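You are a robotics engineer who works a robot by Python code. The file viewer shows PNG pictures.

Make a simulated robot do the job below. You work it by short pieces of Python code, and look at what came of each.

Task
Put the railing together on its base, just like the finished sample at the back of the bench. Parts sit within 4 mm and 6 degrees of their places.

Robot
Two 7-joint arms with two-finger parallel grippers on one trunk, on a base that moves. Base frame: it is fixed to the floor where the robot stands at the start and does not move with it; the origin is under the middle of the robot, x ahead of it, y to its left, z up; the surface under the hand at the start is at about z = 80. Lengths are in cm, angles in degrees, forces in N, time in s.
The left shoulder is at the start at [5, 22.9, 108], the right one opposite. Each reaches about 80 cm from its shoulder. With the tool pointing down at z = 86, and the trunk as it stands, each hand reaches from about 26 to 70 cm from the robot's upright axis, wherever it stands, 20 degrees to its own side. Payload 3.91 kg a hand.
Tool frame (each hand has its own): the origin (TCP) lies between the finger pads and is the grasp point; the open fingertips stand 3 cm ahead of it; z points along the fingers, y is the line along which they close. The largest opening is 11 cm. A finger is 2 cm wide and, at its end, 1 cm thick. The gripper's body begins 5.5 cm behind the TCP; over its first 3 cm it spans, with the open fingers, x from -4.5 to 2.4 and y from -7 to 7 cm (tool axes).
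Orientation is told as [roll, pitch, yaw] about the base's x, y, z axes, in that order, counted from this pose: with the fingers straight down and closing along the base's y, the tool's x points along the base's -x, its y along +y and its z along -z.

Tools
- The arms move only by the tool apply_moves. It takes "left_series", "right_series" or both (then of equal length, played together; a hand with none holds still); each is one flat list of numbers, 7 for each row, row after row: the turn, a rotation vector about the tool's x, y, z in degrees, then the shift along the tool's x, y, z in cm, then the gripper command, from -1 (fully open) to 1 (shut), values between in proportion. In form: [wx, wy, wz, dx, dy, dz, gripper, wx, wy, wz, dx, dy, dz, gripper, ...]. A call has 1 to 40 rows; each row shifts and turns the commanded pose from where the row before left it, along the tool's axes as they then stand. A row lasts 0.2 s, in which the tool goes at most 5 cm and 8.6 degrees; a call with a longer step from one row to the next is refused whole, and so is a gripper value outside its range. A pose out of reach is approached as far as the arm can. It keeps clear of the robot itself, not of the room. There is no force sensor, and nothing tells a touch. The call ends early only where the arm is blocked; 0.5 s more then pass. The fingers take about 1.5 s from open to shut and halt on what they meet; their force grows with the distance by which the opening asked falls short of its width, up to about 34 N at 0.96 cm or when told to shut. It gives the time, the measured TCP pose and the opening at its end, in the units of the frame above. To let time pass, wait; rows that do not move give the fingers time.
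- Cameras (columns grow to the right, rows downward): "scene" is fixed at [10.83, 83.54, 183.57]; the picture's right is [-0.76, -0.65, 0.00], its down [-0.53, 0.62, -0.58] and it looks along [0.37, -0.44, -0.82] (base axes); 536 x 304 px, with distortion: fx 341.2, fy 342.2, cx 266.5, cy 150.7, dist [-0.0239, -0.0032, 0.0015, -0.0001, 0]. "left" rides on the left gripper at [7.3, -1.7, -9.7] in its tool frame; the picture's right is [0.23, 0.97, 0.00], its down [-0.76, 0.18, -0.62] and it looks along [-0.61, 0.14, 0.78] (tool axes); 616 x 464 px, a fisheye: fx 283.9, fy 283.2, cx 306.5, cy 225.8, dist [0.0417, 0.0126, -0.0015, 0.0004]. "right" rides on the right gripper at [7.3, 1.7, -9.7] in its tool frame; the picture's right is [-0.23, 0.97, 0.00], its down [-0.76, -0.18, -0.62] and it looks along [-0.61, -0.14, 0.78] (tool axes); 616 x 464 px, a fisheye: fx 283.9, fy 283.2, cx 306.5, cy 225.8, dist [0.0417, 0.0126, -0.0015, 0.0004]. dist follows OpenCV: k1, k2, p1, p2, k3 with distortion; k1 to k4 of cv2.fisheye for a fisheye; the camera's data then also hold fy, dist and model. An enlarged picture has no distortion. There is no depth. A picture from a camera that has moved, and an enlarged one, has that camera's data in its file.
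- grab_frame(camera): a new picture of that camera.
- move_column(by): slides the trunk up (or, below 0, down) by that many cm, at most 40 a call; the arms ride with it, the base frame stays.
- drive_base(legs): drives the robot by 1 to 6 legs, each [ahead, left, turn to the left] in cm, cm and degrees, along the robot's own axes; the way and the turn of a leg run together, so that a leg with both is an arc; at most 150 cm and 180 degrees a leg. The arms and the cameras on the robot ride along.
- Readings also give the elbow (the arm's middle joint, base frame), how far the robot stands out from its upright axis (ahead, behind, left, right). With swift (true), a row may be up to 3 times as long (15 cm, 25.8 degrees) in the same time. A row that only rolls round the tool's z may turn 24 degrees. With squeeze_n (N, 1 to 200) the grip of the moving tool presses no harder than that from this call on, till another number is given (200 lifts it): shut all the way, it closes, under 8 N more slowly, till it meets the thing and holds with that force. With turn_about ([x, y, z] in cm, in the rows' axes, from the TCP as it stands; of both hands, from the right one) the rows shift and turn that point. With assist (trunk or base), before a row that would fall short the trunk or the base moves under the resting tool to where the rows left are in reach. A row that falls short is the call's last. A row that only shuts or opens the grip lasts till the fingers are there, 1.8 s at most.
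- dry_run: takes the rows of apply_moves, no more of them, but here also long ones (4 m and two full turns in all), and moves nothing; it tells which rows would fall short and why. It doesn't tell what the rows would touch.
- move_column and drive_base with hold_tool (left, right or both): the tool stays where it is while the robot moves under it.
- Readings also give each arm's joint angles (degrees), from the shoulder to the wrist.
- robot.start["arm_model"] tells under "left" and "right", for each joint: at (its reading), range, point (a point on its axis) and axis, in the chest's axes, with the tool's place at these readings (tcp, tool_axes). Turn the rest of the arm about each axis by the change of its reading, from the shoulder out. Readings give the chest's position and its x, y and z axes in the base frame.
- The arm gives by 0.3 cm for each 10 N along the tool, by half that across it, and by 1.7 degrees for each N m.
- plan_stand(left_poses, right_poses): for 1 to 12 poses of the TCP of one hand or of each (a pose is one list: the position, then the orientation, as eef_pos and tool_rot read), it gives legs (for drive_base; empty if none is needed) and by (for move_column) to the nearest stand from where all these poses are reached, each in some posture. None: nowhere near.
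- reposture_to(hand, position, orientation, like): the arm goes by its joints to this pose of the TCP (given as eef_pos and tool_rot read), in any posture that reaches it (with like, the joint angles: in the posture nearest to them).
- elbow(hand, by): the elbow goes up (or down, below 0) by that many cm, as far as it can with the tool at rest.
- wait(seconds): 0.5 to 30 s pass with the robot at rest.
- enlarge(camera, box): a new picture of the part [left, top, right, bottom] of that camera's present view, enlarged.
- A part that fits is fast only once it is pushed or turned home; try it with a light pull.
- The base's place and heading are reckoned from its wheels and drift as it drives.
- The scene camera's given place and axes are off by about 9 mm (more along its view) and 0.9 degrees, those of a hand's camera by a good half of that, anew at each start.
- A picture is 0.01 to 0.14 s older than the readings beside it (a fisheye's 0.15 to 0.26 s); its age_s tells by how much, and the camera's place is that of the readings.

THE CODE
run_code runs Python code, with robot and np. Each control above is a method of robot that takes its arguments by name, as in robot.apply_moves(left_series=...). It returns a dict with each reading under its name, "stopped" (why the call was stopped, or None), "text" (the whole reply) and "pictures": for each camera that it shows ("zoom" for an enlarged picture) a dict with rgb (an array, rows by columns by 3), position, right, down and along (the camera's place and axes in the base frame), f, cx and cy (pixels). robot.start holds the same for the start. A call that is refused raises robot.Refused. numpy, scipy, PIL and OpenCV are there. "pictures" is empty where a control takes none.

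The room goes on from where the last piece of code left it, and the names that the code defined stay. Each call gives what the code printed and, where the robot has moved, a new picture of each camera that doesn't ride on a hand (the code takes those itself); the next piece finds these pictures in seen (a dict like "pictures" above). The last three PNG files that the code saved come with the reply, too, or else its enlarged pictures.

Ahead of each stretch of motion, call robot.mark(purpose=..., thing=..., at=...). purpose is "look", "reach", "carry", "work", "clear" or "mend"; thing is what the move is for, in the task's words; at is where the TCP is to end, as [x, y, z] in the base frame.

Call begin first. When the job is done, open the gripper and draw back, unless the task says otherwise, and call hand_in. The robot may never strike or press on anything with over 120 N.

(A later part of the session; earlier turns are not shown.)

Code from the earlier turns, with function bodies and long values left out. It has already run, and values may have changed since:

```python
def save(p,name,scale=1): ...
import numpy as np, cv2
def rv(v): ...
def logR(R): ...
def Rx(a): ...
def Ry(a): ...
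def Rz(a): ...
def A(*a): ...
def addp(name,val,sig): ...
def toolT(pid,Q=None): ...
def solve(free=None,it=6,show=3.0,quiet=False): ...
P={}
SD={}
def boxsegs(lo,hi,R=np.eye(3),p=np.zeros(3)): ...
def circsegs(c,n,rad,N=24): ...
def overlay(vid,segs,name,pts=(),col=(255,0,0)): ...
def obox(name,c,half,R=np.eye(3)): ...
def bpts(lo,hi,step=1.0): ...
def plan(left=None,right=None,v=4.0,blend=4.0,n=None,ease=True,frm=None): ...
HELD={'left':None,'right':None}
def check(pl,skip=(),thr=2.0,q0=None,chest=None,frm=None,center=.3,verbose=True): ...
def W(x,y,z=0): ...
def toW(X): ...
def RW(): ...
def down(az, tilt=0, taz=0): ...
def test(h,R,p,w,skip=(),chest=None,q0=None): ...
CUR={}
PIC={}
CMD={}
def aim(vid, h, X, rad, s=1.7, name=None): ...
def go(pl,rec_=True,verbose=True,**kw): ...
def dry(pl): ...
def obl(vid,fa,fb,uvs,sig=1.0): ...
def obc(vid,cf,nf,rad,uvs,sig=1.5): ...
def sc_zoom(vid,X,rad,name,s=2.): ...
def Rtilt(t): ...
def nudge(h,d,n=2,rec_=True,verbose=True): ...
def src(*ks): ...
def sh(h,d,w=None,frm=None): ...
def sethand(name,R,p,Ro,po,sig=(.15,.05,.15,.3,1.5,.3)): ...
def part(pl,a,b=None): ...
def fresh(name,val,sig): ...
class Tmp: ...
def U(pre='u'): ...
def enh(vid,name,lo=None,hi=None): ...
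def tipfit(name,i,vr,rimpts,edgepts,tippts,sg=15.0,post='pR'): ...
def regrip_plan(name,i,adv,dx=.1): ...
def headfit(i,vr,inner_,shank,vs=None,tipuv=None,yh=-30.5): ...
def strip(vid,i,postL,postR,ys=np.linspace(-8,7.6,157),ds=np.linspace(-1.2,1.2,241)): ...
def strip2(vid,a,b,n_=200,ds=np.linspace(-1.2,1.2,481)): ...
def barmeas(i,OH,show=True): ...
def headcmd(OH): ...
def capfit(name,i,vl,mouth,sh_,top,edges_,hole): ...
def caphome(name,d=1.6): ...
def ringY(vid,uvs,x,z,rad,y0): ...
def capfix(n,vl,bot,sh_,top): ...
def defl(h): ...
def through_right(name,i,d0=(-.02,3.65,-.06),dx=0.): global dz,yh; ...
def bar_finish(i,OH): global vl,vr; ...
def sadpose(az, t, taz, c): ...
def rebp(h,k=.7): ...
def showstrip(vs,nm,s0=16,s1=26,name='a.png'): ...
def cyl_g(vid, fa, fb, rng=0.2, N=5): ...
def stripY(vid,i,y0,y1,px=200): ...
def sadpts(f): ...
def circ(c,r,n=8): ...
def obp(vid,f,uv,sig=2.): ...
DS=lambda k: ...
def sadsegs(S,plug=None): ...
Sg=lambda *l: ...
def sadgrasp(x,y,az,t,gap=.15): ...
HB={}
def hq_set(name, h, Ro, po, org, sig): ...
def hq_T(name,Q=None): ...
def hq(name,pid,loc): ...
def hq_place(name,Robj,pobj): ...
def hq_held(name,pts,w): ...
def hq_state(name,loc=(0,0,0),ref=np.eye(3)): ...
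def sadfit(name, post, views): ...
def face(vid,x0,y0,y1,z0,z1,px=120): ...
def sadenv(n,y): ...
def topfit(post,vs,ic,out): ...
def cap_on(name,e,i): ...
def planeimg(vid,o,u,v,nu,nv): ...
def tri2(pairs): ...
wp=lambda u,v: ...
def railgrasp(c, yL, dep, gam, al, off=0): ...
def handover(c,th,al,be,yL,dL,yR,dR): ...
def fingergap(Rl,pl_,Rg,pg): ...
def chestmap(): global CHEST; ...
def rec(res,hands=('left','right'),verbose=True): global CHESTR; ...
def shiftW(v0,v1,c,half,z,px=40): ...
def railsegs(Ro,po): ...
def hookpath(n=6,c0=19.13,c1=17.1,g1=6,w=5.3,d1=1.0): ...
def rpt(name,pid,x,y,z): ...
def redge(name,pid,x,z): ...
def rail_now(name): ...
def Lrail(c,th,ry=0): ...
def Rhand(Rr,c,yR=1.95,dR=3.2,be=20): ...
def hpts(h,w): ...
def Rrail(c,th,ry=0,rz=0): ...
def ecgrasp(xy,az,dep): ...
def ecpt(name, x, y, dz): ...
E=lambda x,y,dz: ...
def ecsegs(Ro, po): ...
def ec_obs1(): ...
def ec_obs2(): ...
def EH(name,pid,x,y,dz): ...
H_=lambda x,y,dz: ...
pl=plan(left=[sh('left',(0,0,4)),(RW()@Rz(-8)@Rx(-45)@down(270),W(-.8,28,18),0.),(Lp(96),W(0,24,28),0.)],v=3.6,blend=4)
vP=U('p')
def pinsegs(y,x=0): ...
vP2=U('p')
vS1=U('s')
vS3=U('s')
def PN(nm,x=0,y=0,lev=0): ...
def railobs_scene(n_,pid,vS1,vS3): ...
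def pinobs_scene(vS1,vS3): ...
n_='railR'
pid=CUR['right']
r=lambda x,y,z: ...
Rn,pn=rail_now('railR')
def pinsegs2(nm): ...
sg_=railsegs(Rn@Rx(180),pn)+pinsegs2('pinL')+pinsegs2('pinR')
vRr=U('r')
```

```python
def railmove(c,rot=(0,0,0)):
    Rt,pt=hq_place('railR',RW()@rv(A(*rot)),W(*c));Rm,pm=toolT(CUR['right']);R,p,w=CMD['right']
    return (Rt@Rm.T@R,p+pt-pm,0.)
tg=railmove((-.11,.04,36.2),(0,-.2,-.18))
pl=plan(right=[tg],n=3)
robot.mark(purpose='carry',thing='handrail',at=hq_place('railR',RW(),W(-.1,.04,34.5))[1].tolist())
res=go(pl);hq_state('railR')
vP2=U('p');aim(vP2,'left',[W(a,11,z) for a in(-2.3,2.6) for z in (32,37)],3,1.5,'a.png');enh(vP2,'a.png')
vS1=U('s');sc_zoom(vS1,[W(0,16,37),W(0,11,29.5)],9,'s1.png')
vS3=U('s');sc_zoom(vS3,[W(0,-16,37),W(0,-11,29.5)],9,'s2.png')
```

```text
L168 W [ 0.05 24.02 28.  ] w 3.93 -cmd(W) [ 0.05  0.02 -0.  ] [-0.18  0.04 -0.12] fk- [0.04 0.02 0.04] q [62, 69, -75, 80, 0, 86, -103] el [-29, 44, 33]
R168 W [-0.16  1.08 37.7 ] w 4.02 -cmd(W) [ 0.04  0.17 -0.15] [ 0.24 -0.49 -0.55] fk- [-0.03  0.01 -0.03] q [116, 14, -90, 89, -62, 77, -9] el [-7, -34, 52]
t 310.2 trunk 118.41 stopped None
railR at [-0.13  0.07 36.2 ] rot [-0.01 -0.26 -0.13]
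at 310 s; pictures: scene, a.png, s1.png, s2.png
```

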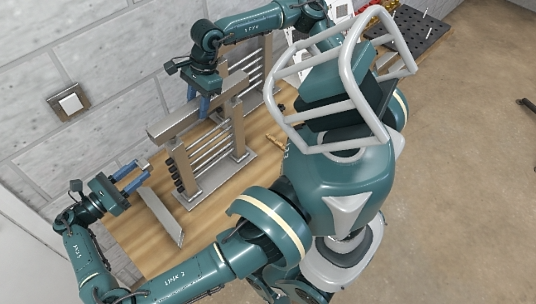

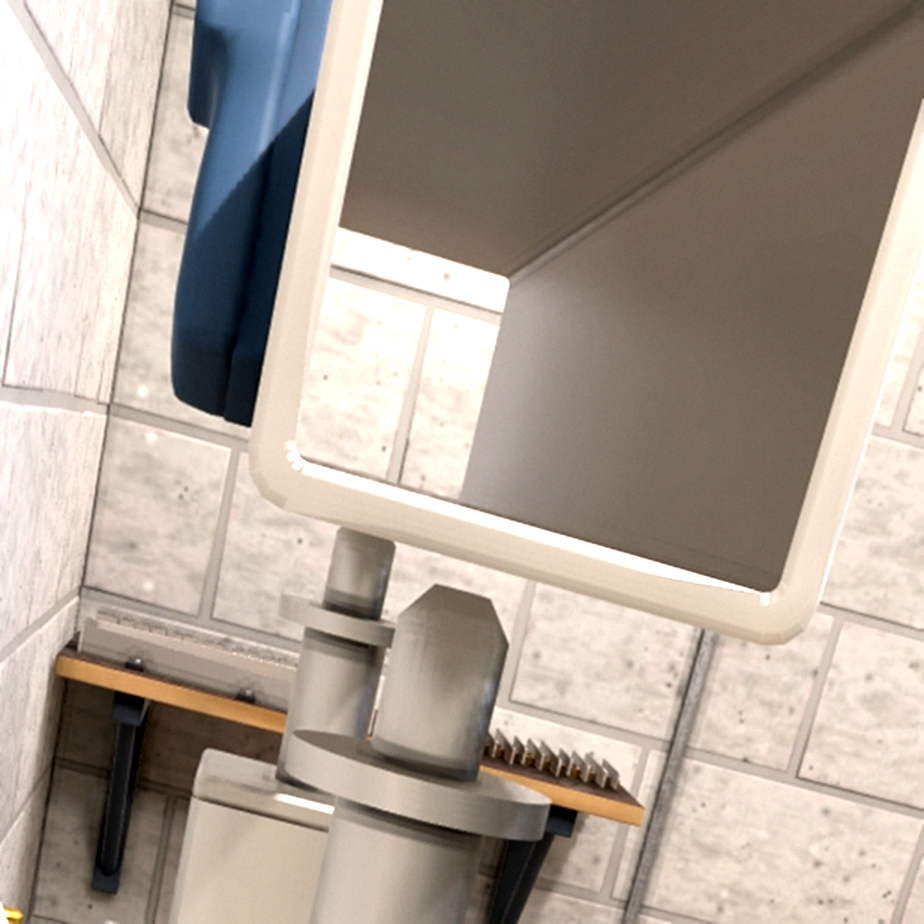

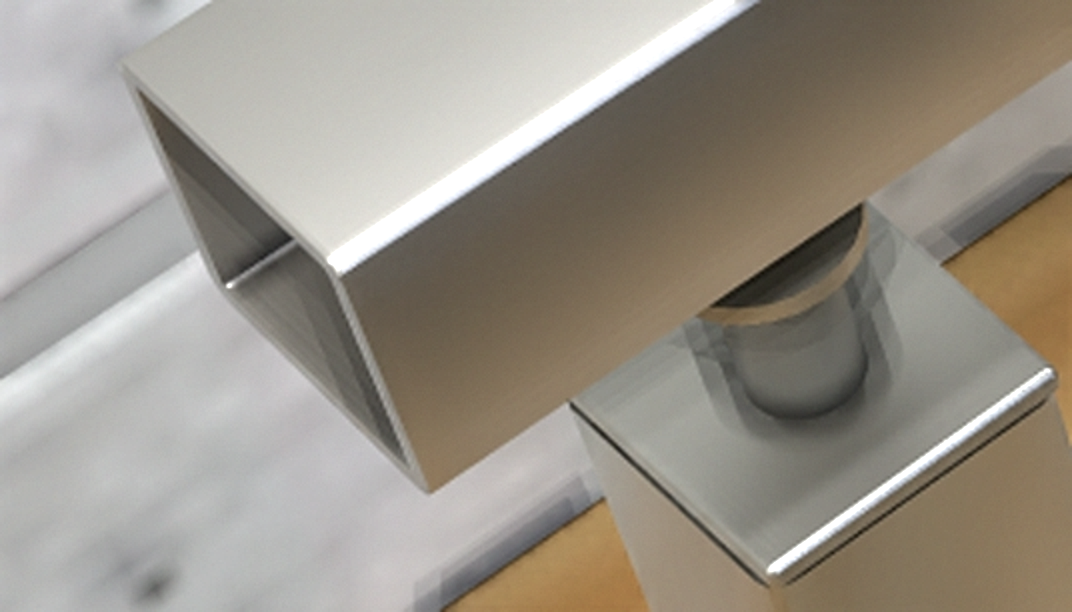

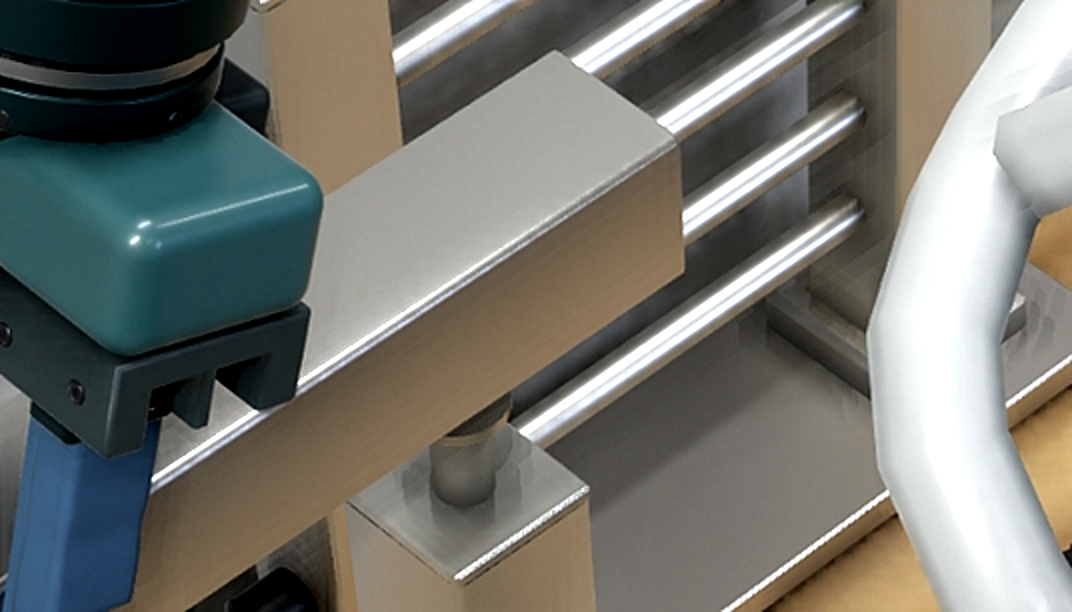

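```python
res=nudge('right',(0.02,-0.02,-1.05),n=3);hq_state('railR')
vP2=U('p');aim(vP2,'left',[W(a,11,z) for a in(-2.3,2.6) for z in (31,36)],3,1.5,'a.png');enh(vP2,'a.png')
```

```text
L169 W [ 0.03 24.   27.96] w 3.93 -cmd(W) [ 0.03 -0.   -0.04] [-0.19  0.06 -0.16] fk- [ 0.02 -0.   -0.01] q [62, 69, -75, 80, 0, 86, -103] el [-29, 44, 33]
R169 W [-0.15  1.08 36.67] w 4.02 -cmd(W) [ 0.03  0.19 -0.13] [ 0.27 -0.52 -0.51] fk- [0.03 0.03 0.01] q [116, 14, -92, 90, -62, 75, -10] el [-7, -34, 51]
t 311.2 trunk 118.3 stopped None
railR at [-0.12  0.07 35.17] rot [ 0.03 -0.29 -0.1 ]
at 311 s; pictures: scene, a.png
```

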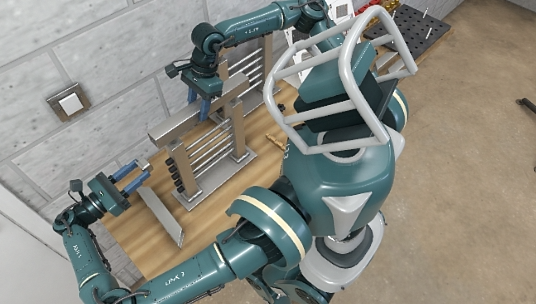

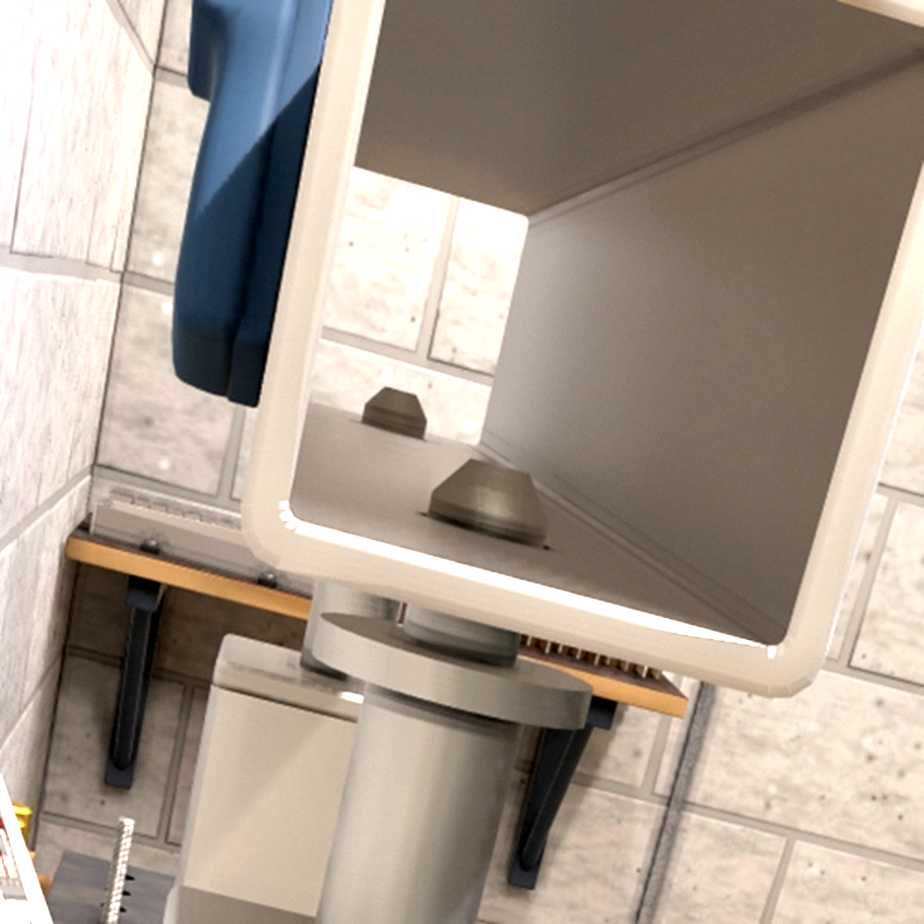

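```python
robot.mark(purpose='work',thing='handrail',at=(CMD['right'][1]+A(0,0,-1.35)).tolist())
res=nudge('right',(0,0,-1.35),n=4);hq_state('railR')
vP2=U('p');aim(vP2,'left',[W(a,11,z) for a in(-2.3,2.6) for z in (31,36)],3,1.5,'a.png');enh(vP2,'a.png')
```

```text
L170 W [ 0.03 24.02 27.98] w 3.93 -cmd(W) [ 0.03  0.02 -0.02] [-0.15 -0.01 -0.14] fk- [0.05 0.02 0.02] q [62, 69, -75, 80, 0, 86, -103] el [-29, 44, 33]
R170 W [-0.17  0.99 36.04] w 4.02 -cmd(W) [0.01 0.1  0.58] [ 0.13 -0.62 -0.5 ] fk- [ 0.03  0.05 -0.03] q [115, 15, -92, 91, -63, 75, -9] el [-7, -34, 51]
t 312.1 trunk 118.38 stopped None
railR at [-0.14 -0.02 34.54] rot [-0.12 -0.39 -0.09]
at 312 s; pictures: scene, a.png
```

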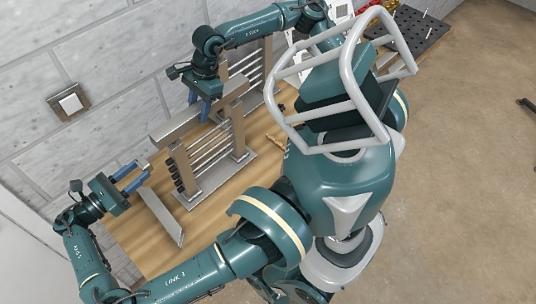

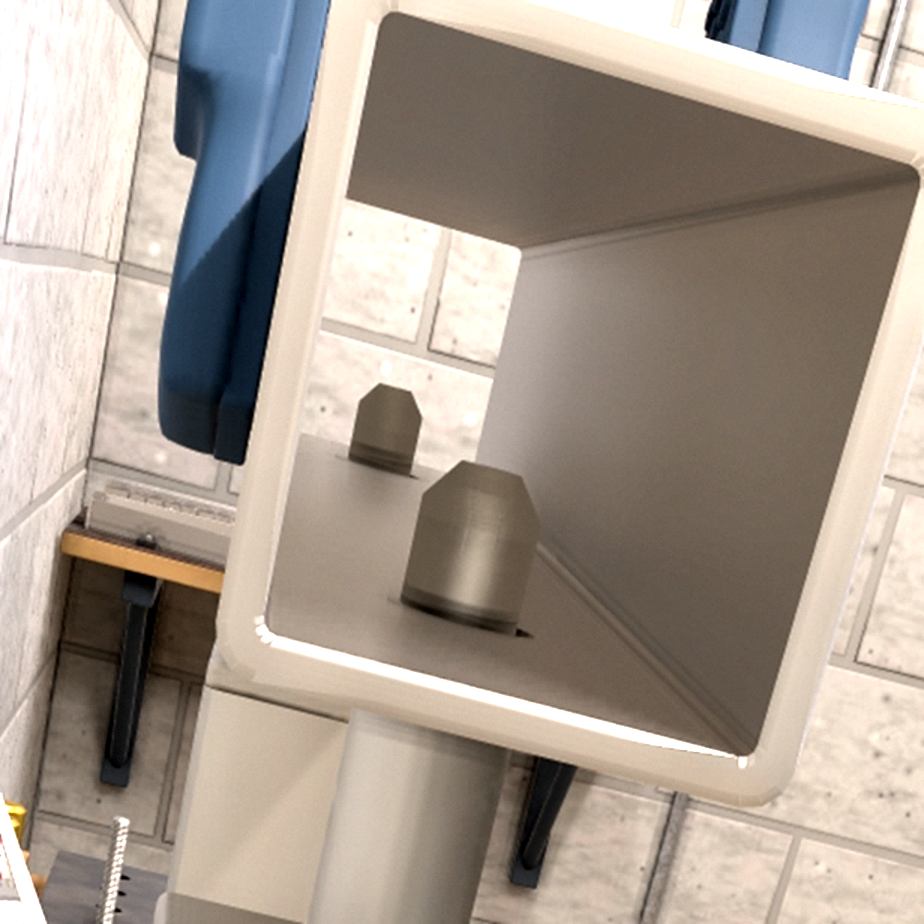

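```python
RAILPOSE=rail_now('railR')
obox('rail',W(-.12,.02,34.54),A(2,16,2),RW());HELD['right']=None
xR=toW(A(*P['endR'][:2],80));print(xR,P['endR'][2]-P['base'][2])
for az in (2.5,92.5,182.5):
    R,p=ecgrasp(xR[:2],az,.95);print(az,end=' ');test('right',R,p,5.5,skip=('endR',))
test('right',Rtilt(90),W(0,-18.3,34.5),4,skip=('rail',));test('right',Rtilt(90),W(0,-24,34.5),4,skip=('rail',))
for az in (2.5,182.5):
    R,p=ecgrasp(xR[:2],az,.95);R0_,p0_,_=CMD['right']
    f=dict(CMD);f['right']=(R0_,p0_+A(0,0,.6),5.5)
    b=plan(right=[(R0_,p0_+A(0,0,.6)-R0_[:,2]*5.5,5.5),(RW()@Rz((az-90)*.4)@Rtilt(10)@np.eye(3) if False else RW()@Rz((az-90)*.4)@Rx(10)@down(90),W(-9,-24,42),5.5),(R,W(-15,-53,22),5.5),(R,p+A(0,0,3),5.5)],v=4.2,blend=6,frm=f)
    check(b,frm=f,thr=4);dry(b)
```

```text
[-15.013 -57.243  -0.029] 2.4923571043970423
2.5 right marg 29 [77.0, 108.0, -110.0, 115.0, -101.0, 59.0, 11.0] [20.0, -11.0, 120.0] [(1.7, ('table', 'finger')), (2.1, ('mitre1', 'finger')), (6.2, ('mitre1', 'body')), (8.1, ('strip1', 'finger'))]
92.5 right marg 29 [72.0, 108.0, -106.0, 115.0, -100.0, 57.0, -79.0] [20.0, -11.0, 120.0] [(-0.4, ('mitre1', 'finger')), (1.7, ('table', 'finger')), (6.2, ('mitre1', 'body')), (6.5, ('knob1', 'finger'))]
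182.5 right marg 29 [50.0, 107.0, -90.0, 115.0, 83.0, -51.0, 13.0] [23.0, -11.0, 123.0] [(1.7, ('table', 'finger')), (2.1, ('mitre1', 'finger')), (6.2, ('mitre1', 'body')), (8.1, ('strip1', 'finger'))]
right marg 28 [56.0, 69.0, -58.0, 116.0, -16.0, 42.0, -83.0] [39.0, -9.0, 112.0] [(3.4, ('sadBd', 'finger')), (4.0, ('sadBp', 'finger')), (4.4, ('sadB', 'finger')), (4.8, ('postR', 'finger'))]
right marg 31 [61.0, 78.0, -64.0, 113.0, -6.0, 52.0, -91.0] [36.0, -11.0, 115.0] [(7.6, ('sample', 'body')), (8.8, ('sadB', 'finger')), (8.9, ('sadBd', 'finger')), (8.9, ('sample', 'wrist2'))]
rows 22 ikerr {'right': 0.0} self 17.9 ('held', 'finger', 0)
  near: ['r rail-finger 0.5@1', 'r mitre1-finger 2.4@21', 'r endR-finger 3.0@21']
  right q end [85.0, 112.0, -110.0, 118.0, -100.0, 67.0, 9.0] margin [38.0, 30.0, 37.0, 7.0, 64.0, 8.0, 145.0] elbow [18.0, -10.0, 119.0]
dry: every row is in reach
rows 22 ikerr {'right': 0.0} self 17.9 ('held', 'finger', 0)
  near: ['r rail-finger 0.5@1', 'r mitre1-finger 2.4@21', 'r endR-finger 3.0@21']
  right q end [78.0, 111.0, -105.0, 118.0, -99.0, 65.0, -170.0] margin [49.0, 31.0, 42.0, 11.0, 65.0, 6.0, 2.0] elbow [18.0, -11.0, 120.0]
dry: every row is in reach
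at 312 s; pictures: scene
```

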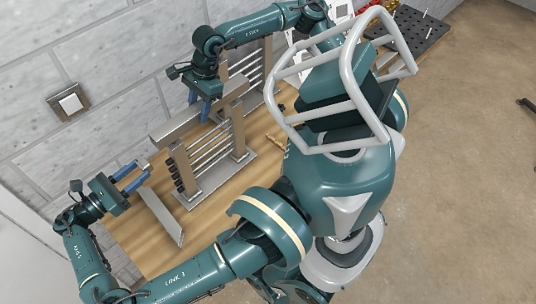

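```python
RgR,pgR=ecgrasp(xR[:2],2.5,.95);R0_,p0_,_=CMD['right']
f=dict(CMD);f['right']=(R0_,p0_+A(0,0,.65),5.5)
b=plan(right=[(R0_,p0_+A(0,0,.65)-R0_[:,2]*5.5,5.5),(RW()@Rz(-25)@Ry(-10)@down(90),W(-2,-22,40),5.5),(RW()@Ry(-12)@Rx(-10)@down(30),W(-7,-46,25),5.5),(RgR,pgR+A(0,0,8),5.5),(RgR,pgR+A(0,0,3),5.5)],v=4.2,blend=6,frm=f)
check(b,frm=f,thr=5);dry(b)
Rc_,pc_=rail_now('ecLh')
vSc=U('s');sc_zoom(vSc,[pc_],13,'s.png')
vC=U('c');aim(vC,'left',[pc_+Rc_@A(a,b,c) for a in(-2.5,2.5) for b in(-2.5,2.5) for c in(0,-3)],8,1.5,'a.png')
overlay(vSc,ecsegs(Rc_,pc_),'s2.png')
```

```text
rows 21 ikerr {'right': 0.0} self 17.9 ('held', 'finger', 0)
  near: ['r rail-finger 0.7@1', 'r mitre1-finger 2.4@20', 'r endR-finger 3.0@20', 'r sadBp-finger 4.2@4', 'r table-finger 4.7@20']
  right q end [89.0, 113.0, -113.0, 118.0, -101.0, 69.0, 9.0] margin [39.0, 31.0, 34.0, 9.0, 63.0, 14.0, 155.0] elbow [18.0, -10.0, 118.0]
dry: every row is in reach
at 312 s; pictures: scene, s.png, a.png, s2.png
```

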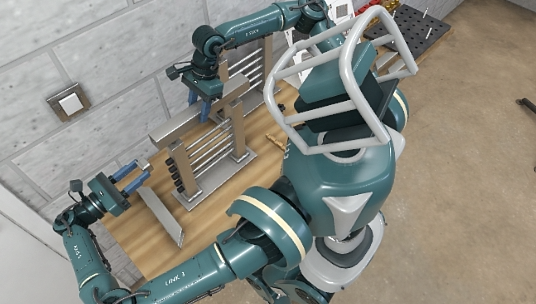

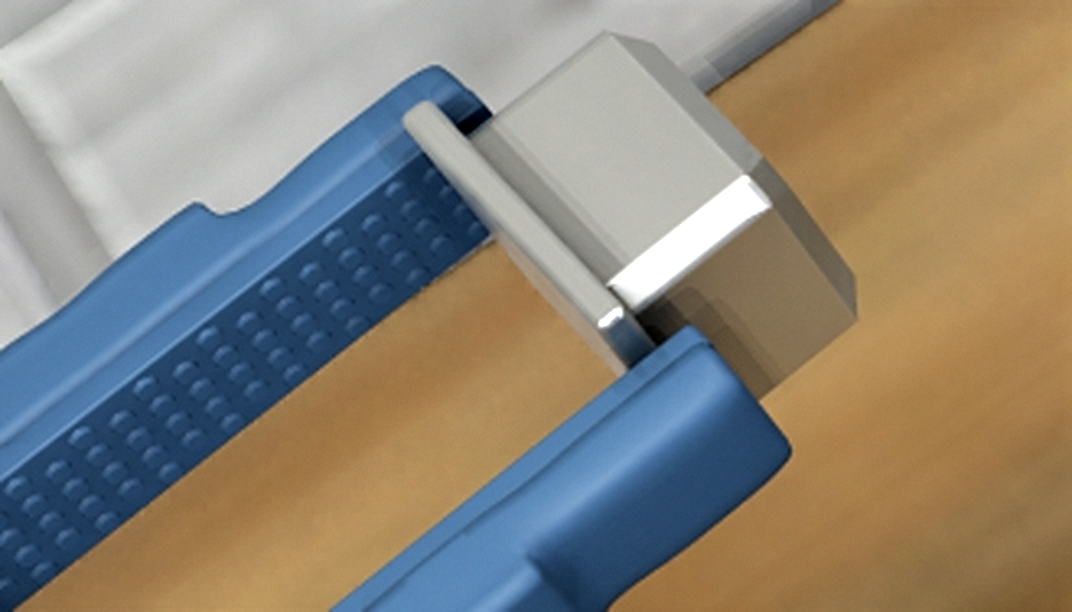

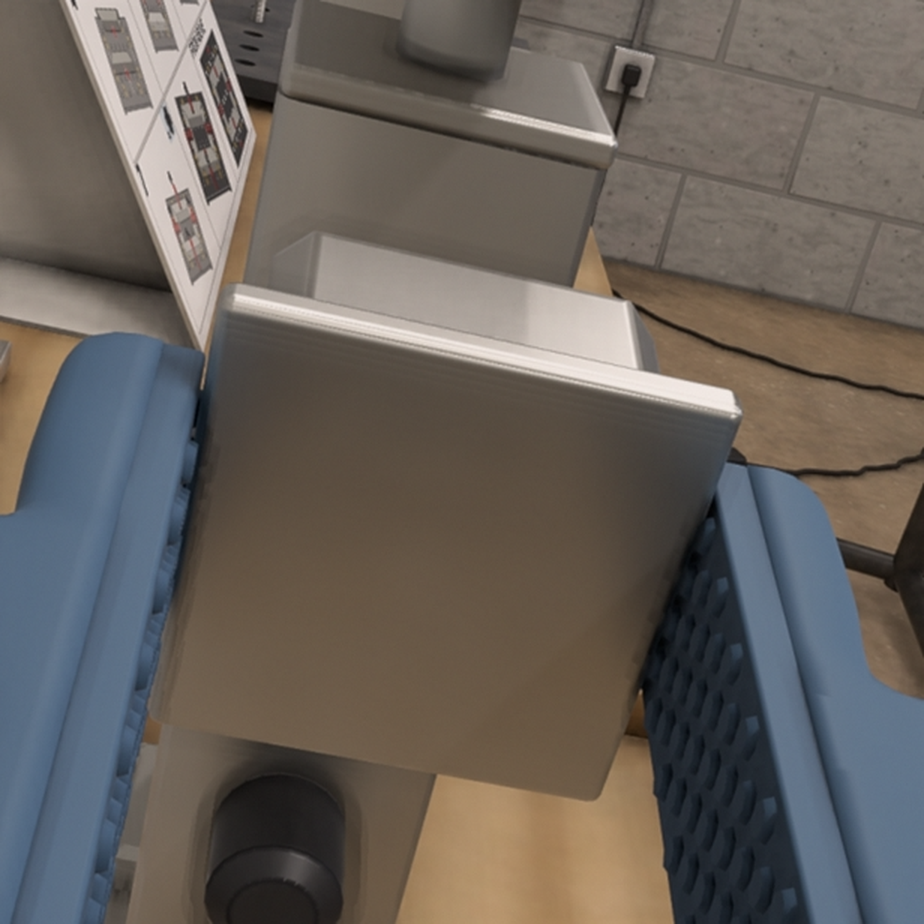

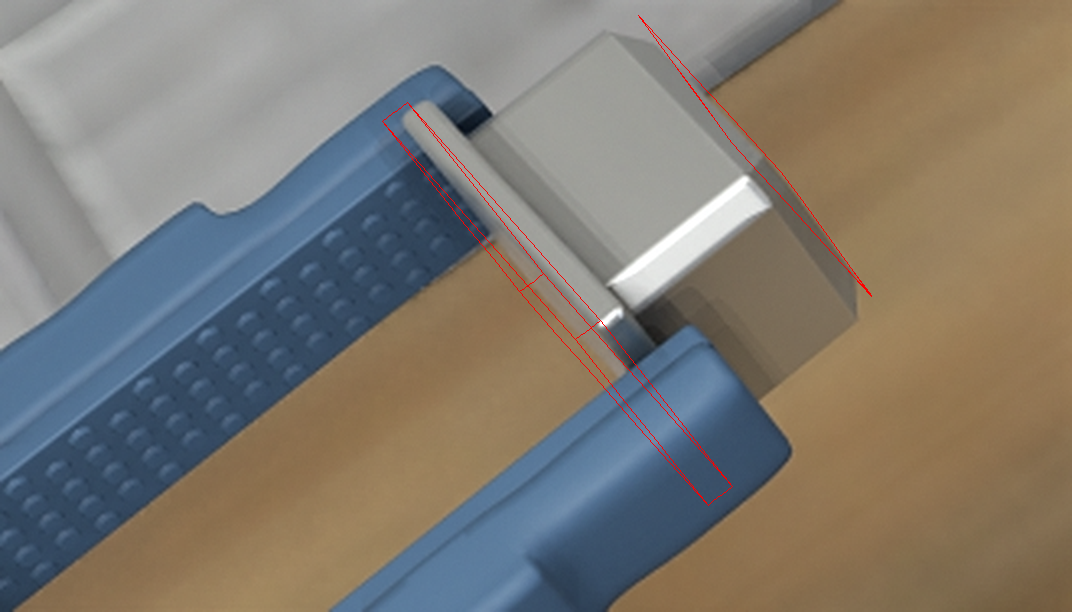

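```python
addp('dcap',A(2.0,.35,1.6,2.25,2.6,1.35,1.38),A(.015,.05,.05,.2,.2,.1,.1))  # plate half, thickness, plug half, chamfer start, length, tip half, half of the plug's flat
def CP(name,pid,fn): return hq(name,pid,lambda Q:fn(*Q['dcap']))
def ecsegs(Ro,po):
    h,t,hp,c,L,ht,hf=P['dcap'];return boxsegs(A(-h,-h,-t),A(h,h,0),Ro,po)+boxsegs(A(-hp,-hp,-c),A(hp,hp,-t),Ro,po)+boxsegs(A(-ht,-ht,-L),A(ht,ht,-L+.001),Ro,po)
n_='ecLh';pid=CUR['left'];c_=lambda fn:CP(n_,pid,fn)
fresh(n_,A(0,0,2.1,0,0,.1),A(.3,.1,.3,1.,.4,.4))
with Tmp():
    obl(vSc,c_(lambda h,t,*_:(h,-h+.04,0)),c_(lambda h,t,*_:(-h,-h+.04,0)),[(405,129),(595,323)],2.)
    obl(vSc,c_(lambda h,t,*_:(h,-h+.03,-t)),c_(lambda h,t,*_:(-h,-h+.03,-t)),[(438,104),(623,303)],2.)
    obl(vSc,c_(lambda h,t,hp,c,L,ht,hf:(1,-hp,-c)),c_(lambda h,t,hp,c,L,ht,hf:(-1,-hp,-c)),[(612,32),(746,173)],2.)
    obl(vSc,c_(lambda h,t,hp,c,L,ht,hf:(1,-ht,-L)),c_(lambda h,t,hp,c,L,ht,hf:(-1,-ht,-L)),[(657,46),(762,157)],2.)
    obl(vSc,c_(lambda h,t,hp,c,L,ht,hf:(-hp,1,-c)),c_(lambda h,t,hp,c,L,ht,hf:(-hp,-1,-c)),[(771,206),(852,317)],2.)
    for (fx,fy),pts in (((lambda hp,hf:hf,lambda hp,hf:-hp),[(499,111),(603,33)]),((lambda hp,hf:-hf,lambda hp,hf:-hp),[(610,284),(744,177)]),((lambda hp,hf:-hp,lambda hp,hf:-hf),[(637,310),(769,206)]),((lambda hp,hf:-hp,lambda hp,hf:hf),[(762,397),(852,323)])):
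        obl(vSc,c_(lambda h,t,hp,c,L,ht,hf,fx=fx,fy=fy:(fx(hp,hf),fy(hp,hf),0)),c_(lambda h,t,hp,c,L,ht,hf,fx=fx,fy=fy:(fx(hp,hf),fy(hp,hf),-2)),pts,2.)
    obl(vC,c_(lambda h,t,*_:(h,h-.03,-.04)),c_(lambda h,t,*_:(-h,h-.03,-.04)),[(168,724),(590,801)],1.)
    obl(vC,c_(lambda h,t,*_:(h,h,-.2)),c_(lambda h,t,*_:(h,-h,-.2)),[(221,303),(149,703)],1.5)
    obl(vC,c_(lambda h,t,*_:(-h,h,-.12)),c_(lambda h,t,*_:(-h,-h,-.12)),[(738,427),(602,790)],1.)
    obl(vC,c_(lambda h,t,*_:(h,-h+.02,-t+.04)),c_(lambda h,t,*_:(-h,-h+.02,-t+.04)),[(242,283),(726,388)],1.)
    obp(vC,c_(lambda h,t,hp,c,L,ht,hf:(hf,-hp,-c)),(319,231),2.);obp(vC,c_(lambda h,t,hp,c,L,ht,hf:(-hf,-hp,-c)),(628,300),2.)
    solve(free=[n_,'dcap','pose_'+pid],quiet=False)
print(np.round(P['dcap'],2),np.round(P[n_],2),np.round(P['pose_'+pid],2));hq_state(n_,ref=Rx(-96))
Rc_,pc_=rail_now('ecLh');overlay(vSc,ecsegs(Rc_,pc_),'s2.png');overlay(vC,ecsegs(Rc_,pc_),'a.png')
```

```text
Traceback (most recent call last):
  File "code31", line 31, in obl
    return np.round(f(P)*sig*VIEW[vid]['s'])
                    ~^^^
  File "code31", line 28, in f
    q=V(vid,Q);n=unit(np.cross(fa(Q)-q['position'],fb(Q)-q['position']))
                               ~~^^^
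  File "code198", line 10, in f
    R,p=toolT(pid,Q);Ro,o=hq_T(name,Q);return p+R@(o+Ro@A(*(loc(Q) if callable(loc) else loc)))
                                                            ~~~^^^
  File "code278", line 2, in <lambda>
    def CP(name,pid,fn): return hq(name,pid,lambda Q:fn(*Q['dcap']))
                                                     ~~^^^^^^^^^^^^
TypeError: <lambda>() missing 4 required positional arguments: 'c', 'L', 'ht', and 'hf'
at 312 s; pictures: none, as the robot has not moved
```

```python
addp('decap',A(2.0,.35,1.6,2.25,2.6,1.35,1.38),A(.015,.05,.05,.2,.2,.1,.1))
def CP(name,pid,fn): return hq(name,pid,lambda Q:fn(*Q['decap']))
def ecsegs(Ro,po):
    h,t,hp,c,L,ht,hf=P['decap'];return boxsegs(A(-h,-h,-t),A(h,h,0),Ro,po)+boxsegs(A(-hp,-hp,-c),A(hp,hp,-t),Ro,po)+boxsegs(A(-ht,-ht,-L),A(ht,ht,-L+.001),Ro,po)
n_='ecLh';pid=CUR['left'];c_=lambda fn:CP(n_,pid,fn)
fresh(n_,A(0,0,2.1,0,0,.1),A(.3,.1,.3,1.,.4,.4))
with Tmp():
    obl(vSc,c_(lambda h,t,*_:(h,-h+.04,0)),c_(lambda h,t,*_:(-h,-h+.04,0)),[(405,129),(595,323)],2.)
    obl(vSc,c_(lambda h,t,*_:(h,-h+.03,-t)),c_(lambda h,t,*_:(-h,-h+.03,-t)),[(438,104),(623,303)],2.)
    obl(vSc,c_(lambda h,t,hp,c,L,ht,hf:(1,-hp,-c)),c_(lambda h,t,hp,c,L,ht,hf:(-1,-hp,-c)),[(612,32),(746,173)],2.)
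    obl(vSc,c_(lambda h,t,hp,c,L,ht,hf:(1,-ht,-L)),c_(lambda h,t,hp,c,L,ht,hf:(-1,-ht,-L)),[(657,46),(762,157)],2.)
    obl(vSc,c_(lambda h,t,hp,c,L,ht,hf:(-hp,1,-c)),c_(lambda h,t,hp,c,L,ht,hf:(-hp,-1,-c)),[(771,206),(852,317)],2.)
    for (fx,fy),pts in (((lambda hp,hf:hf,lambda hp,hf:-hp),[(499,111),(603,33)]),((lambda hp,hf:-hf,lambda hp,hf:-hp),[(610,284),(744,177)]),((lambda hp,hf:-hp,lambda hp,hf:-hf),[(637,310),(769,206)]),((lambda hp,hf:-hp,lambda hp,hf:hf),[(762,397),(852,323)])):
        obl(vSc,c_(lambda h,t,hp,c,L,ht,hf,fx=fx,fy=fy:(fx(hp,hf),fy(hp,hf),0)),c_(lambda h,t,hp,c,L,ht,hf,fx=fx,fy=fy:(fx(hp,hf),fy(hp,hf),-2)),pts,2.)
    obl(vC,c_(lambda h,t,*_:(h,h-.03,-.04)),c_(lambda h,t,*_:(-h,h-.03,-.04)),[(168,724),(590,801)],1.)
    obl(vC,c_(lambda h,t,*_:(h,h,-.2)),c_(lambda h,t,*_:(h,-h,-.2)),[(221,303),(149,703)],1.5)
    obl(vC,c_(lambda h,t,*_:(-h,h,-.12)),c_(lambda h,t,*_:(-h,-h,-.12)),[(738,427),(602,790)],1.)
    obl(vC,c_(lambda h,t,*_:(h,-h+.02,-t+.04)),c_(lambda h,t,*_:(-h,-h+.02,-t+.04)),[(242,283),(726,388)],1.)
    obp(vC,c_(lambda h,t,hp,c,L,ht,hf:(hf,-hp,-c)),(319,231),2.);obp(vC,c_(lambda h,t,hp,c,L,ht,hf:(-hf,-hp,-c)),(628,300),2.)
    solve(free=[n_,'decap','pose_'+pid],quiet=False)
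print(np.round(P['decap'],2),np.round(P[n_],2),np.round(P['pose_'+pid],2));hq_state(n_,ref=Rx(-96))
Rc_,pc_=rail_now('ecLh');overlay(vSc,ecsegs(Rc_,pc_),'s2.png');overlay(vC,ecsegs(Rc_,pc_),'a.png')
```

```text
rms 0.67 n 1139 [('z5', 'capR2', 3.6), ('b4', 'capR1', 3.8), ('k2', 'tip', -3.1)]
[2.   0.37 1.66 2.3  2.58 1.35 1.35] [-0.13  0.02  2.1   0.27  0.02 -0.17] [ 0.04 -0.01  0.03 -0.    0.    0.  ]
ecLh at [ 0.05 21.91 28.11] rot [ 0.21  0.01 -0.19]
at 312 s; pictures: s2.png, a.png
```

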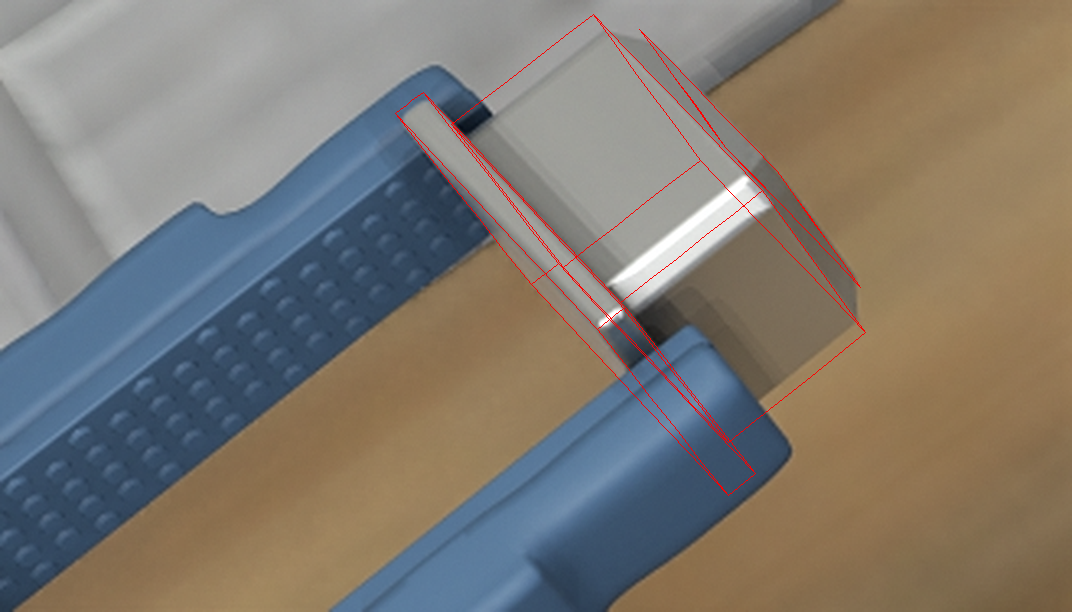

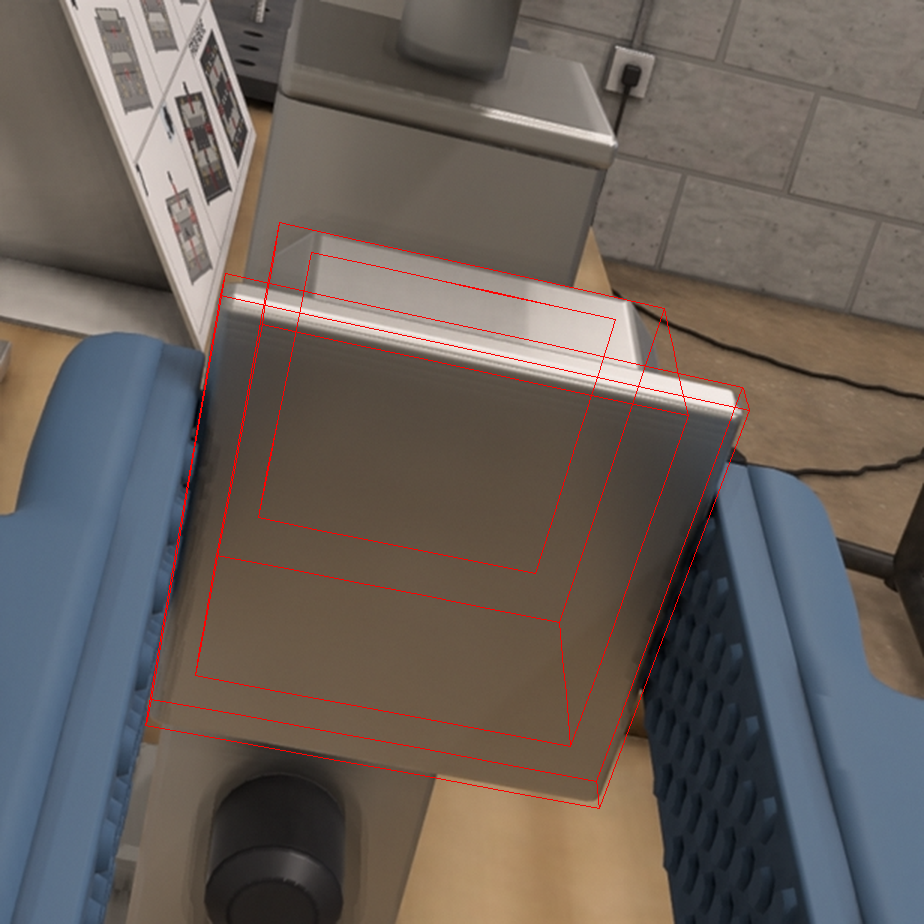

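```python
ECPTS=np.vstack([bpts(A(-2,-2,-.37),A(2,2,0),.5),bpts(A(-1.62,-1.62,-2.58),A(1.62,1.62,-.37),.5)]);hq_held('ecLh',ECPTS,3.93)
def heldmove(name,Rt_,pt_,k=1.):
    h=HB[name]['h'];Rt,pt=hq_place(name,Rt_,pt_);Rm,pm=toolT(CUR[h]);R,p,w=CMD[h]
    return (rv(k*logR(R@Rm.T))@Rt,pt+k*(p-pm),0.)
REL=RW()@Ry(-.3)@Rx(-90)
tg=heldmove('ecLh',REL,W(-.11,16+2.58+.45,34.52),.7)
pl=plan(left=[(tg[0],tg[1]+RW()@A(0,1.8,-.3),0.),tg],right=[sh('right',(0,0,.35))],v=2.2,blend=1.5)
check(pl,skip=(),thr=1.5)
robot.mark(purpose='carry',thing='left end cap',at=tg[1].tolist())
res=go(pl);hq_state('ecLh',ref=Rx(-90));hq_state('railR')
Rc_,pc_=rail_now('ecLh');Rn,pn=rail_now('railR')
vSc=U('s');sc_zoom(vSc,[W(0,17.3,34.5)],15,'s.png')
vC=U('c');aim(vC,'left',[W(a,y,z) for a in(-2.5,2.5) for y in(15,19.5) for z in(32.5,37)],8,1.5,'a.png')
overlay(vSc,ecsegs(Rc_,pc_)+railsegs(Rn,pn)[:12],'s2.png')
```

```text
rows 6 ikerr {'left': 0.0, 'right': 0.0} self 13.7 ('held', 'finger', 5)
  near: ['r rail-finger -1.9@5', 'l rail-held 0.4@5']
  left q end [69.0, 72.0, -70.0, 90.0, -6.0, 78.0, -91.0] margin [101.0, 75.0, 73.0, 54.0, 158.0, 30.0, 70.0] elbow [38.0, 94.0, 115.0]
  right q end [114.0, 15.0, -91.0, 91.0, -63.0, 76.0, -10.0] margin [56.0, 38.0, 55.0, 53.0, 101.0, 39.0, 162.0] elbow [56.0, 13.0, 131.0]
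L171 W [-0.31 21.28 34.71] w 3.93 -cmd(W) [-0.17  0.16  0.08] [-0.15  0.05 -0.35] fk- [ 0.05  0.   -0.  ] q [70, 72, -71, 90, -6, 78, -91] el [-30, 45, 35]
R171 W [-0.19  0.99 36.05] w 4.02 -cmd(W) [-0.01  0.1   0.25] [ 0.13 -0.52 -0.47] fk- [-0.01  0.06 -0.01] q [115, 15, -92, 91, -62, 75, -9] el [-7, -34, 51]
t 313.8 trunk 118.36 stopped None
ecLh at [-0.34 19.18 34.59] rot [-0.05 -0.24 -0.25]
railR at [-0.16 -0.03 34.55] rot [-0.12 -0.29 -0.06]
at 314 s; pictures: scene, s.png, a.png, s2.png
```

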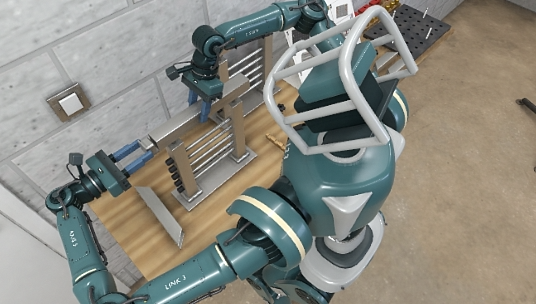

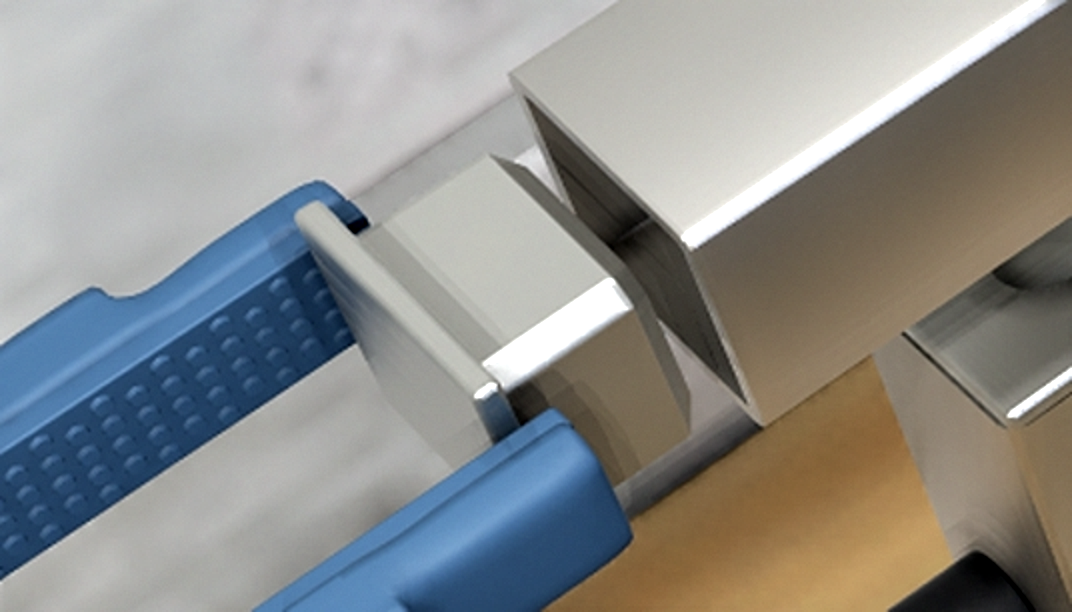

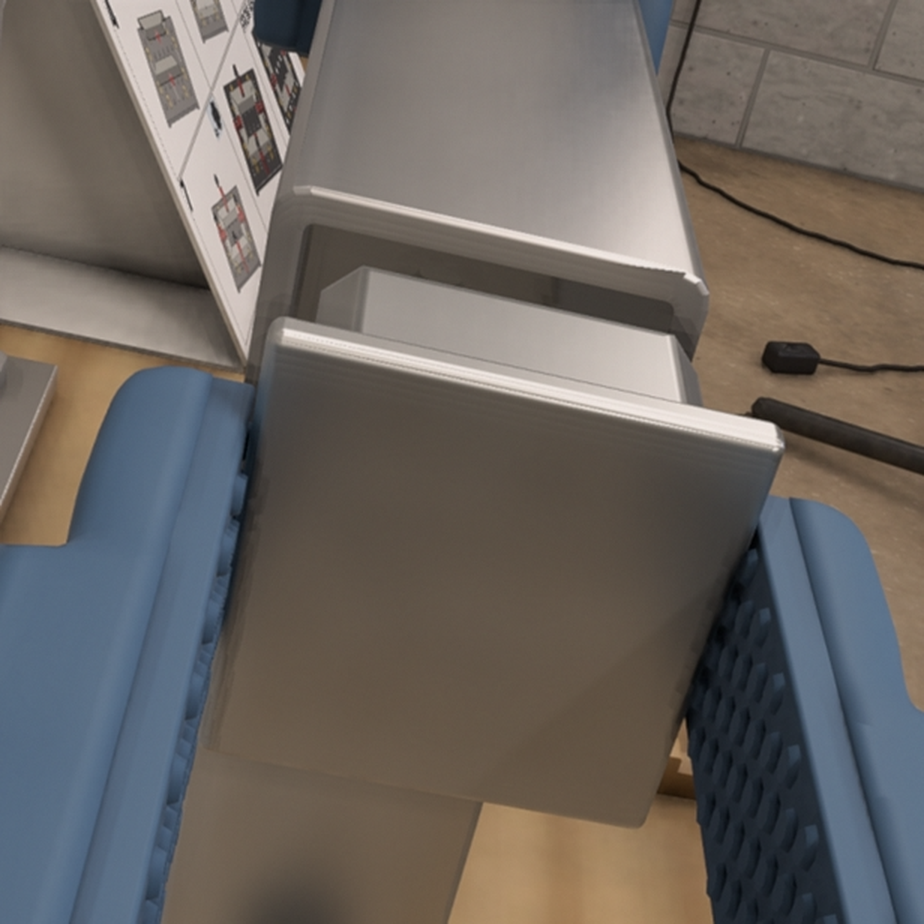

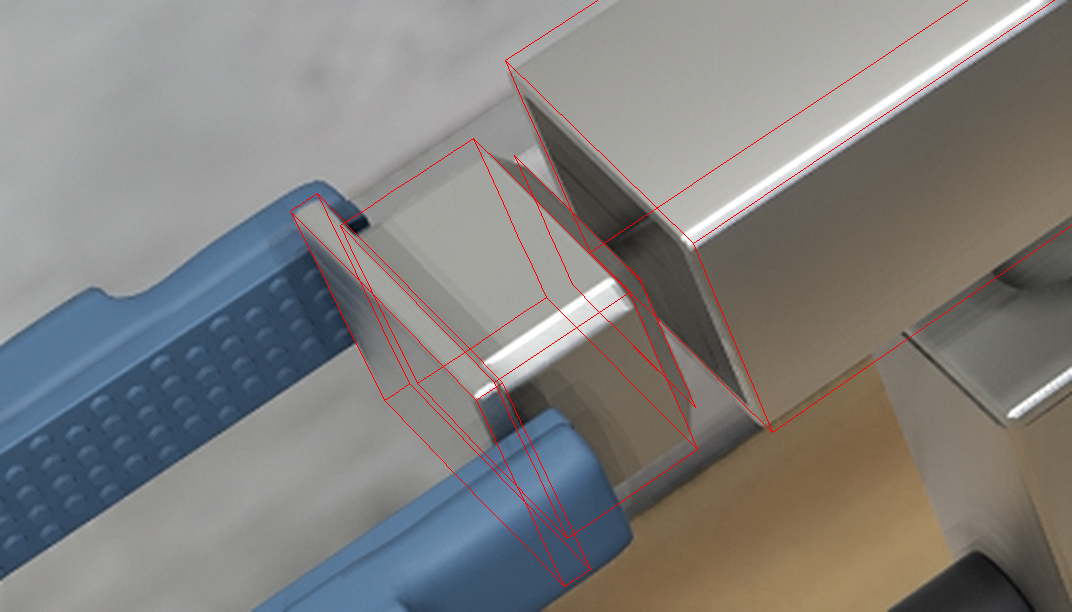

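```python
def ecobs_hand(n_,pid,v,bottom,lft,rgt,top,p1,p2):
    c_=lambda fn:CP(n_,pid,fn)
    if bottom: obl(v,c_(lambda h,t,*_:(h,h-.03,-.04)),c_(lambda h,t,*_:(-h,h-.03,-.04)),bottom,1.)
    obl(v,c_(lambda h,t,*_:(h,h,-.2)),c_(lambda h,t,*_:(h,-h,-.2)),lft,1.5)
    obl(v,c_(lambda h,t,*_:(-h,h,-.12)),c_(lambda h,t,*_:(-h,-h,-.12)),rgt,1.)
    obl(v,c_(lambda h,t,*_:(h,-h+.02,-t+.04)),c_(lambda h,t,*_:(-h,-h+.02,-t+.04)),top,1.)
    obp(v,c_(lambda h,t,hp,c,L,ht,hf:(hf,-hp,-c)),p1,2.);obp(v,c_(lambda h,t,hp,c,L,ht,hf:(-hf,-hp,-c)),p2,2.)
n_='ecLh';pid=CUR['left'];c_=lambda fn:CP(n_,pid,fn);r=lambda x,y,z:hq('railR',CUR['right'],(x,y,z))
fresh(n_,P[n_].copy(),A(.05,.03,.05,.3,.3,.3));fresh('railR',P['railR'].copy(),A(.08,.08,.08,.1,.4,.1));fresh('pose_'+pid,np.zeros(6),A(.08,.08,.08,.3,.15,.15))
with Tmp():
    ecobs_hand(n_,pid,vC,[(225,752),(632,828)],[(271,335),(206,735)],[(780,462),(643,818)],[(290,317),(770,422)],(363,266),(672,334))
    obl(vC,r(2,15.97,1.68),r(-2,15.97,1.68),[(315,223),(668,303)],1.5);obl(vC,r(1.68,15.97,2),r(1.68,15.97,-2),[(307,230),(297,313)],1.5)
    obl(vC,r(-1.93,16,1.89),r(-1.93,-16,1.89),[(639,5),(706,278)],1.5);obl(vC,r(2,16,1.72),r(2,-16,1.72),[(324,5),(283,185)],2.)
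    obl(vC,r(2,15.93,2),r(-2,15.93,2),[(312,186),(683,271)],1.5)
    e=1.91
    obl(vSc,r(-e,16,-e),r(-e,-16,-e),[(768,424),(1070,218)],2.);obl(vSc,r(e,16,e),r(e,-16,e),[(513,72),(614,2)],2.)
    obl(vSc,r(2,15.97,2),r(-2,15.97,2),[(522,85),(682,238)],2.);obl(vSc,r(-2,15.97,2),r(-2,15.97,-2),[(692,256),(762,420)],2.)
    obl(vSc,c_(lambda h,t,hp,c,L,ht,hf:(1,-hp,-c)),c_(lambda h,t,hp,c,L,ht,hf:(-1,-hp,-c)),[(493,156),(612,276)],2.)
    obl(vSc,c_(lambda h,t,hp,c,L,ht,hf:(-hp,1,-c)),c_(lambda h,t,hp,c,L,ht,hf:(-hp,-1,-c)),[(634,310),(686,432)],2.)
    for (fx,fy),pts in (((lambda hp,hf:hf,lambda hp,hf:-hp),[(385,224),(488,155)]),((lambda hp,hf:-hf,lambda hp,hf:-hp),[(484,361),(610,278)]),((lambda hp,hf:-hp,lambda hp,hf:-hf),[(506,392),(631,309)]),((lambda hp,hf:-hp,lambda hp,hf:hf),[(616,486),(686,437)])):
        obl(vSc,c_(lambda h,t,hp,c,L,ht,hf,fx=fx,fy=fy:(fx(hp,hf),fy(hp,hf),0)),c_(lambda h,t,hp,c,L,ht,hf,fx=fx,fy=fy:(fx(hp,hf),fy(hp,hf),-2)),pts,2.)
    solve(free=[n_,'railR','pose_'+pid],quiet=False)
print(np.round(P[n_],2),np.round(P['pose_'+pid],2));hq_state(n_,ref=Rx(-90));hq_state(n_,(0,0,-2.58),ref=Rx(-90));hq_state('railR',(0,16,0))
Rc_,pc_=rail_now('ecLh');Rn,pn=rail_now('railR')
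overlay(vC,ecsegs(Rc_,pc_)[12:]+railsegs(Rn,pn)[:12]+boxsegs(A(-1.68,15.99,-1.68),A(1.68,16,1.68),Rn,pn),'a.png')
```

```text
rms 0.68 n 1151 [('z5', 'capR2', 3.6), ('b4', 'capR1', 3.8), ('k2', 'tip', -3.1)]
[-0.14  0.02  2.13  0.18 -0.06 -0.23] [ 0.02  0.04  0.01 -0.05  0.02 -0.02]
ecLh at [-0.32 19.19 34.59] rot [-0.18 -0.28 -0.2 ]
ecLh at [-0.33 16.61 34.6 ] rot [-0.18 -0.28 -0.2 ]
railR at [-0.15 16.05 34.49] rot [-0.12 -0.28 -0.06]
at 314 s; pictures: a.png
```

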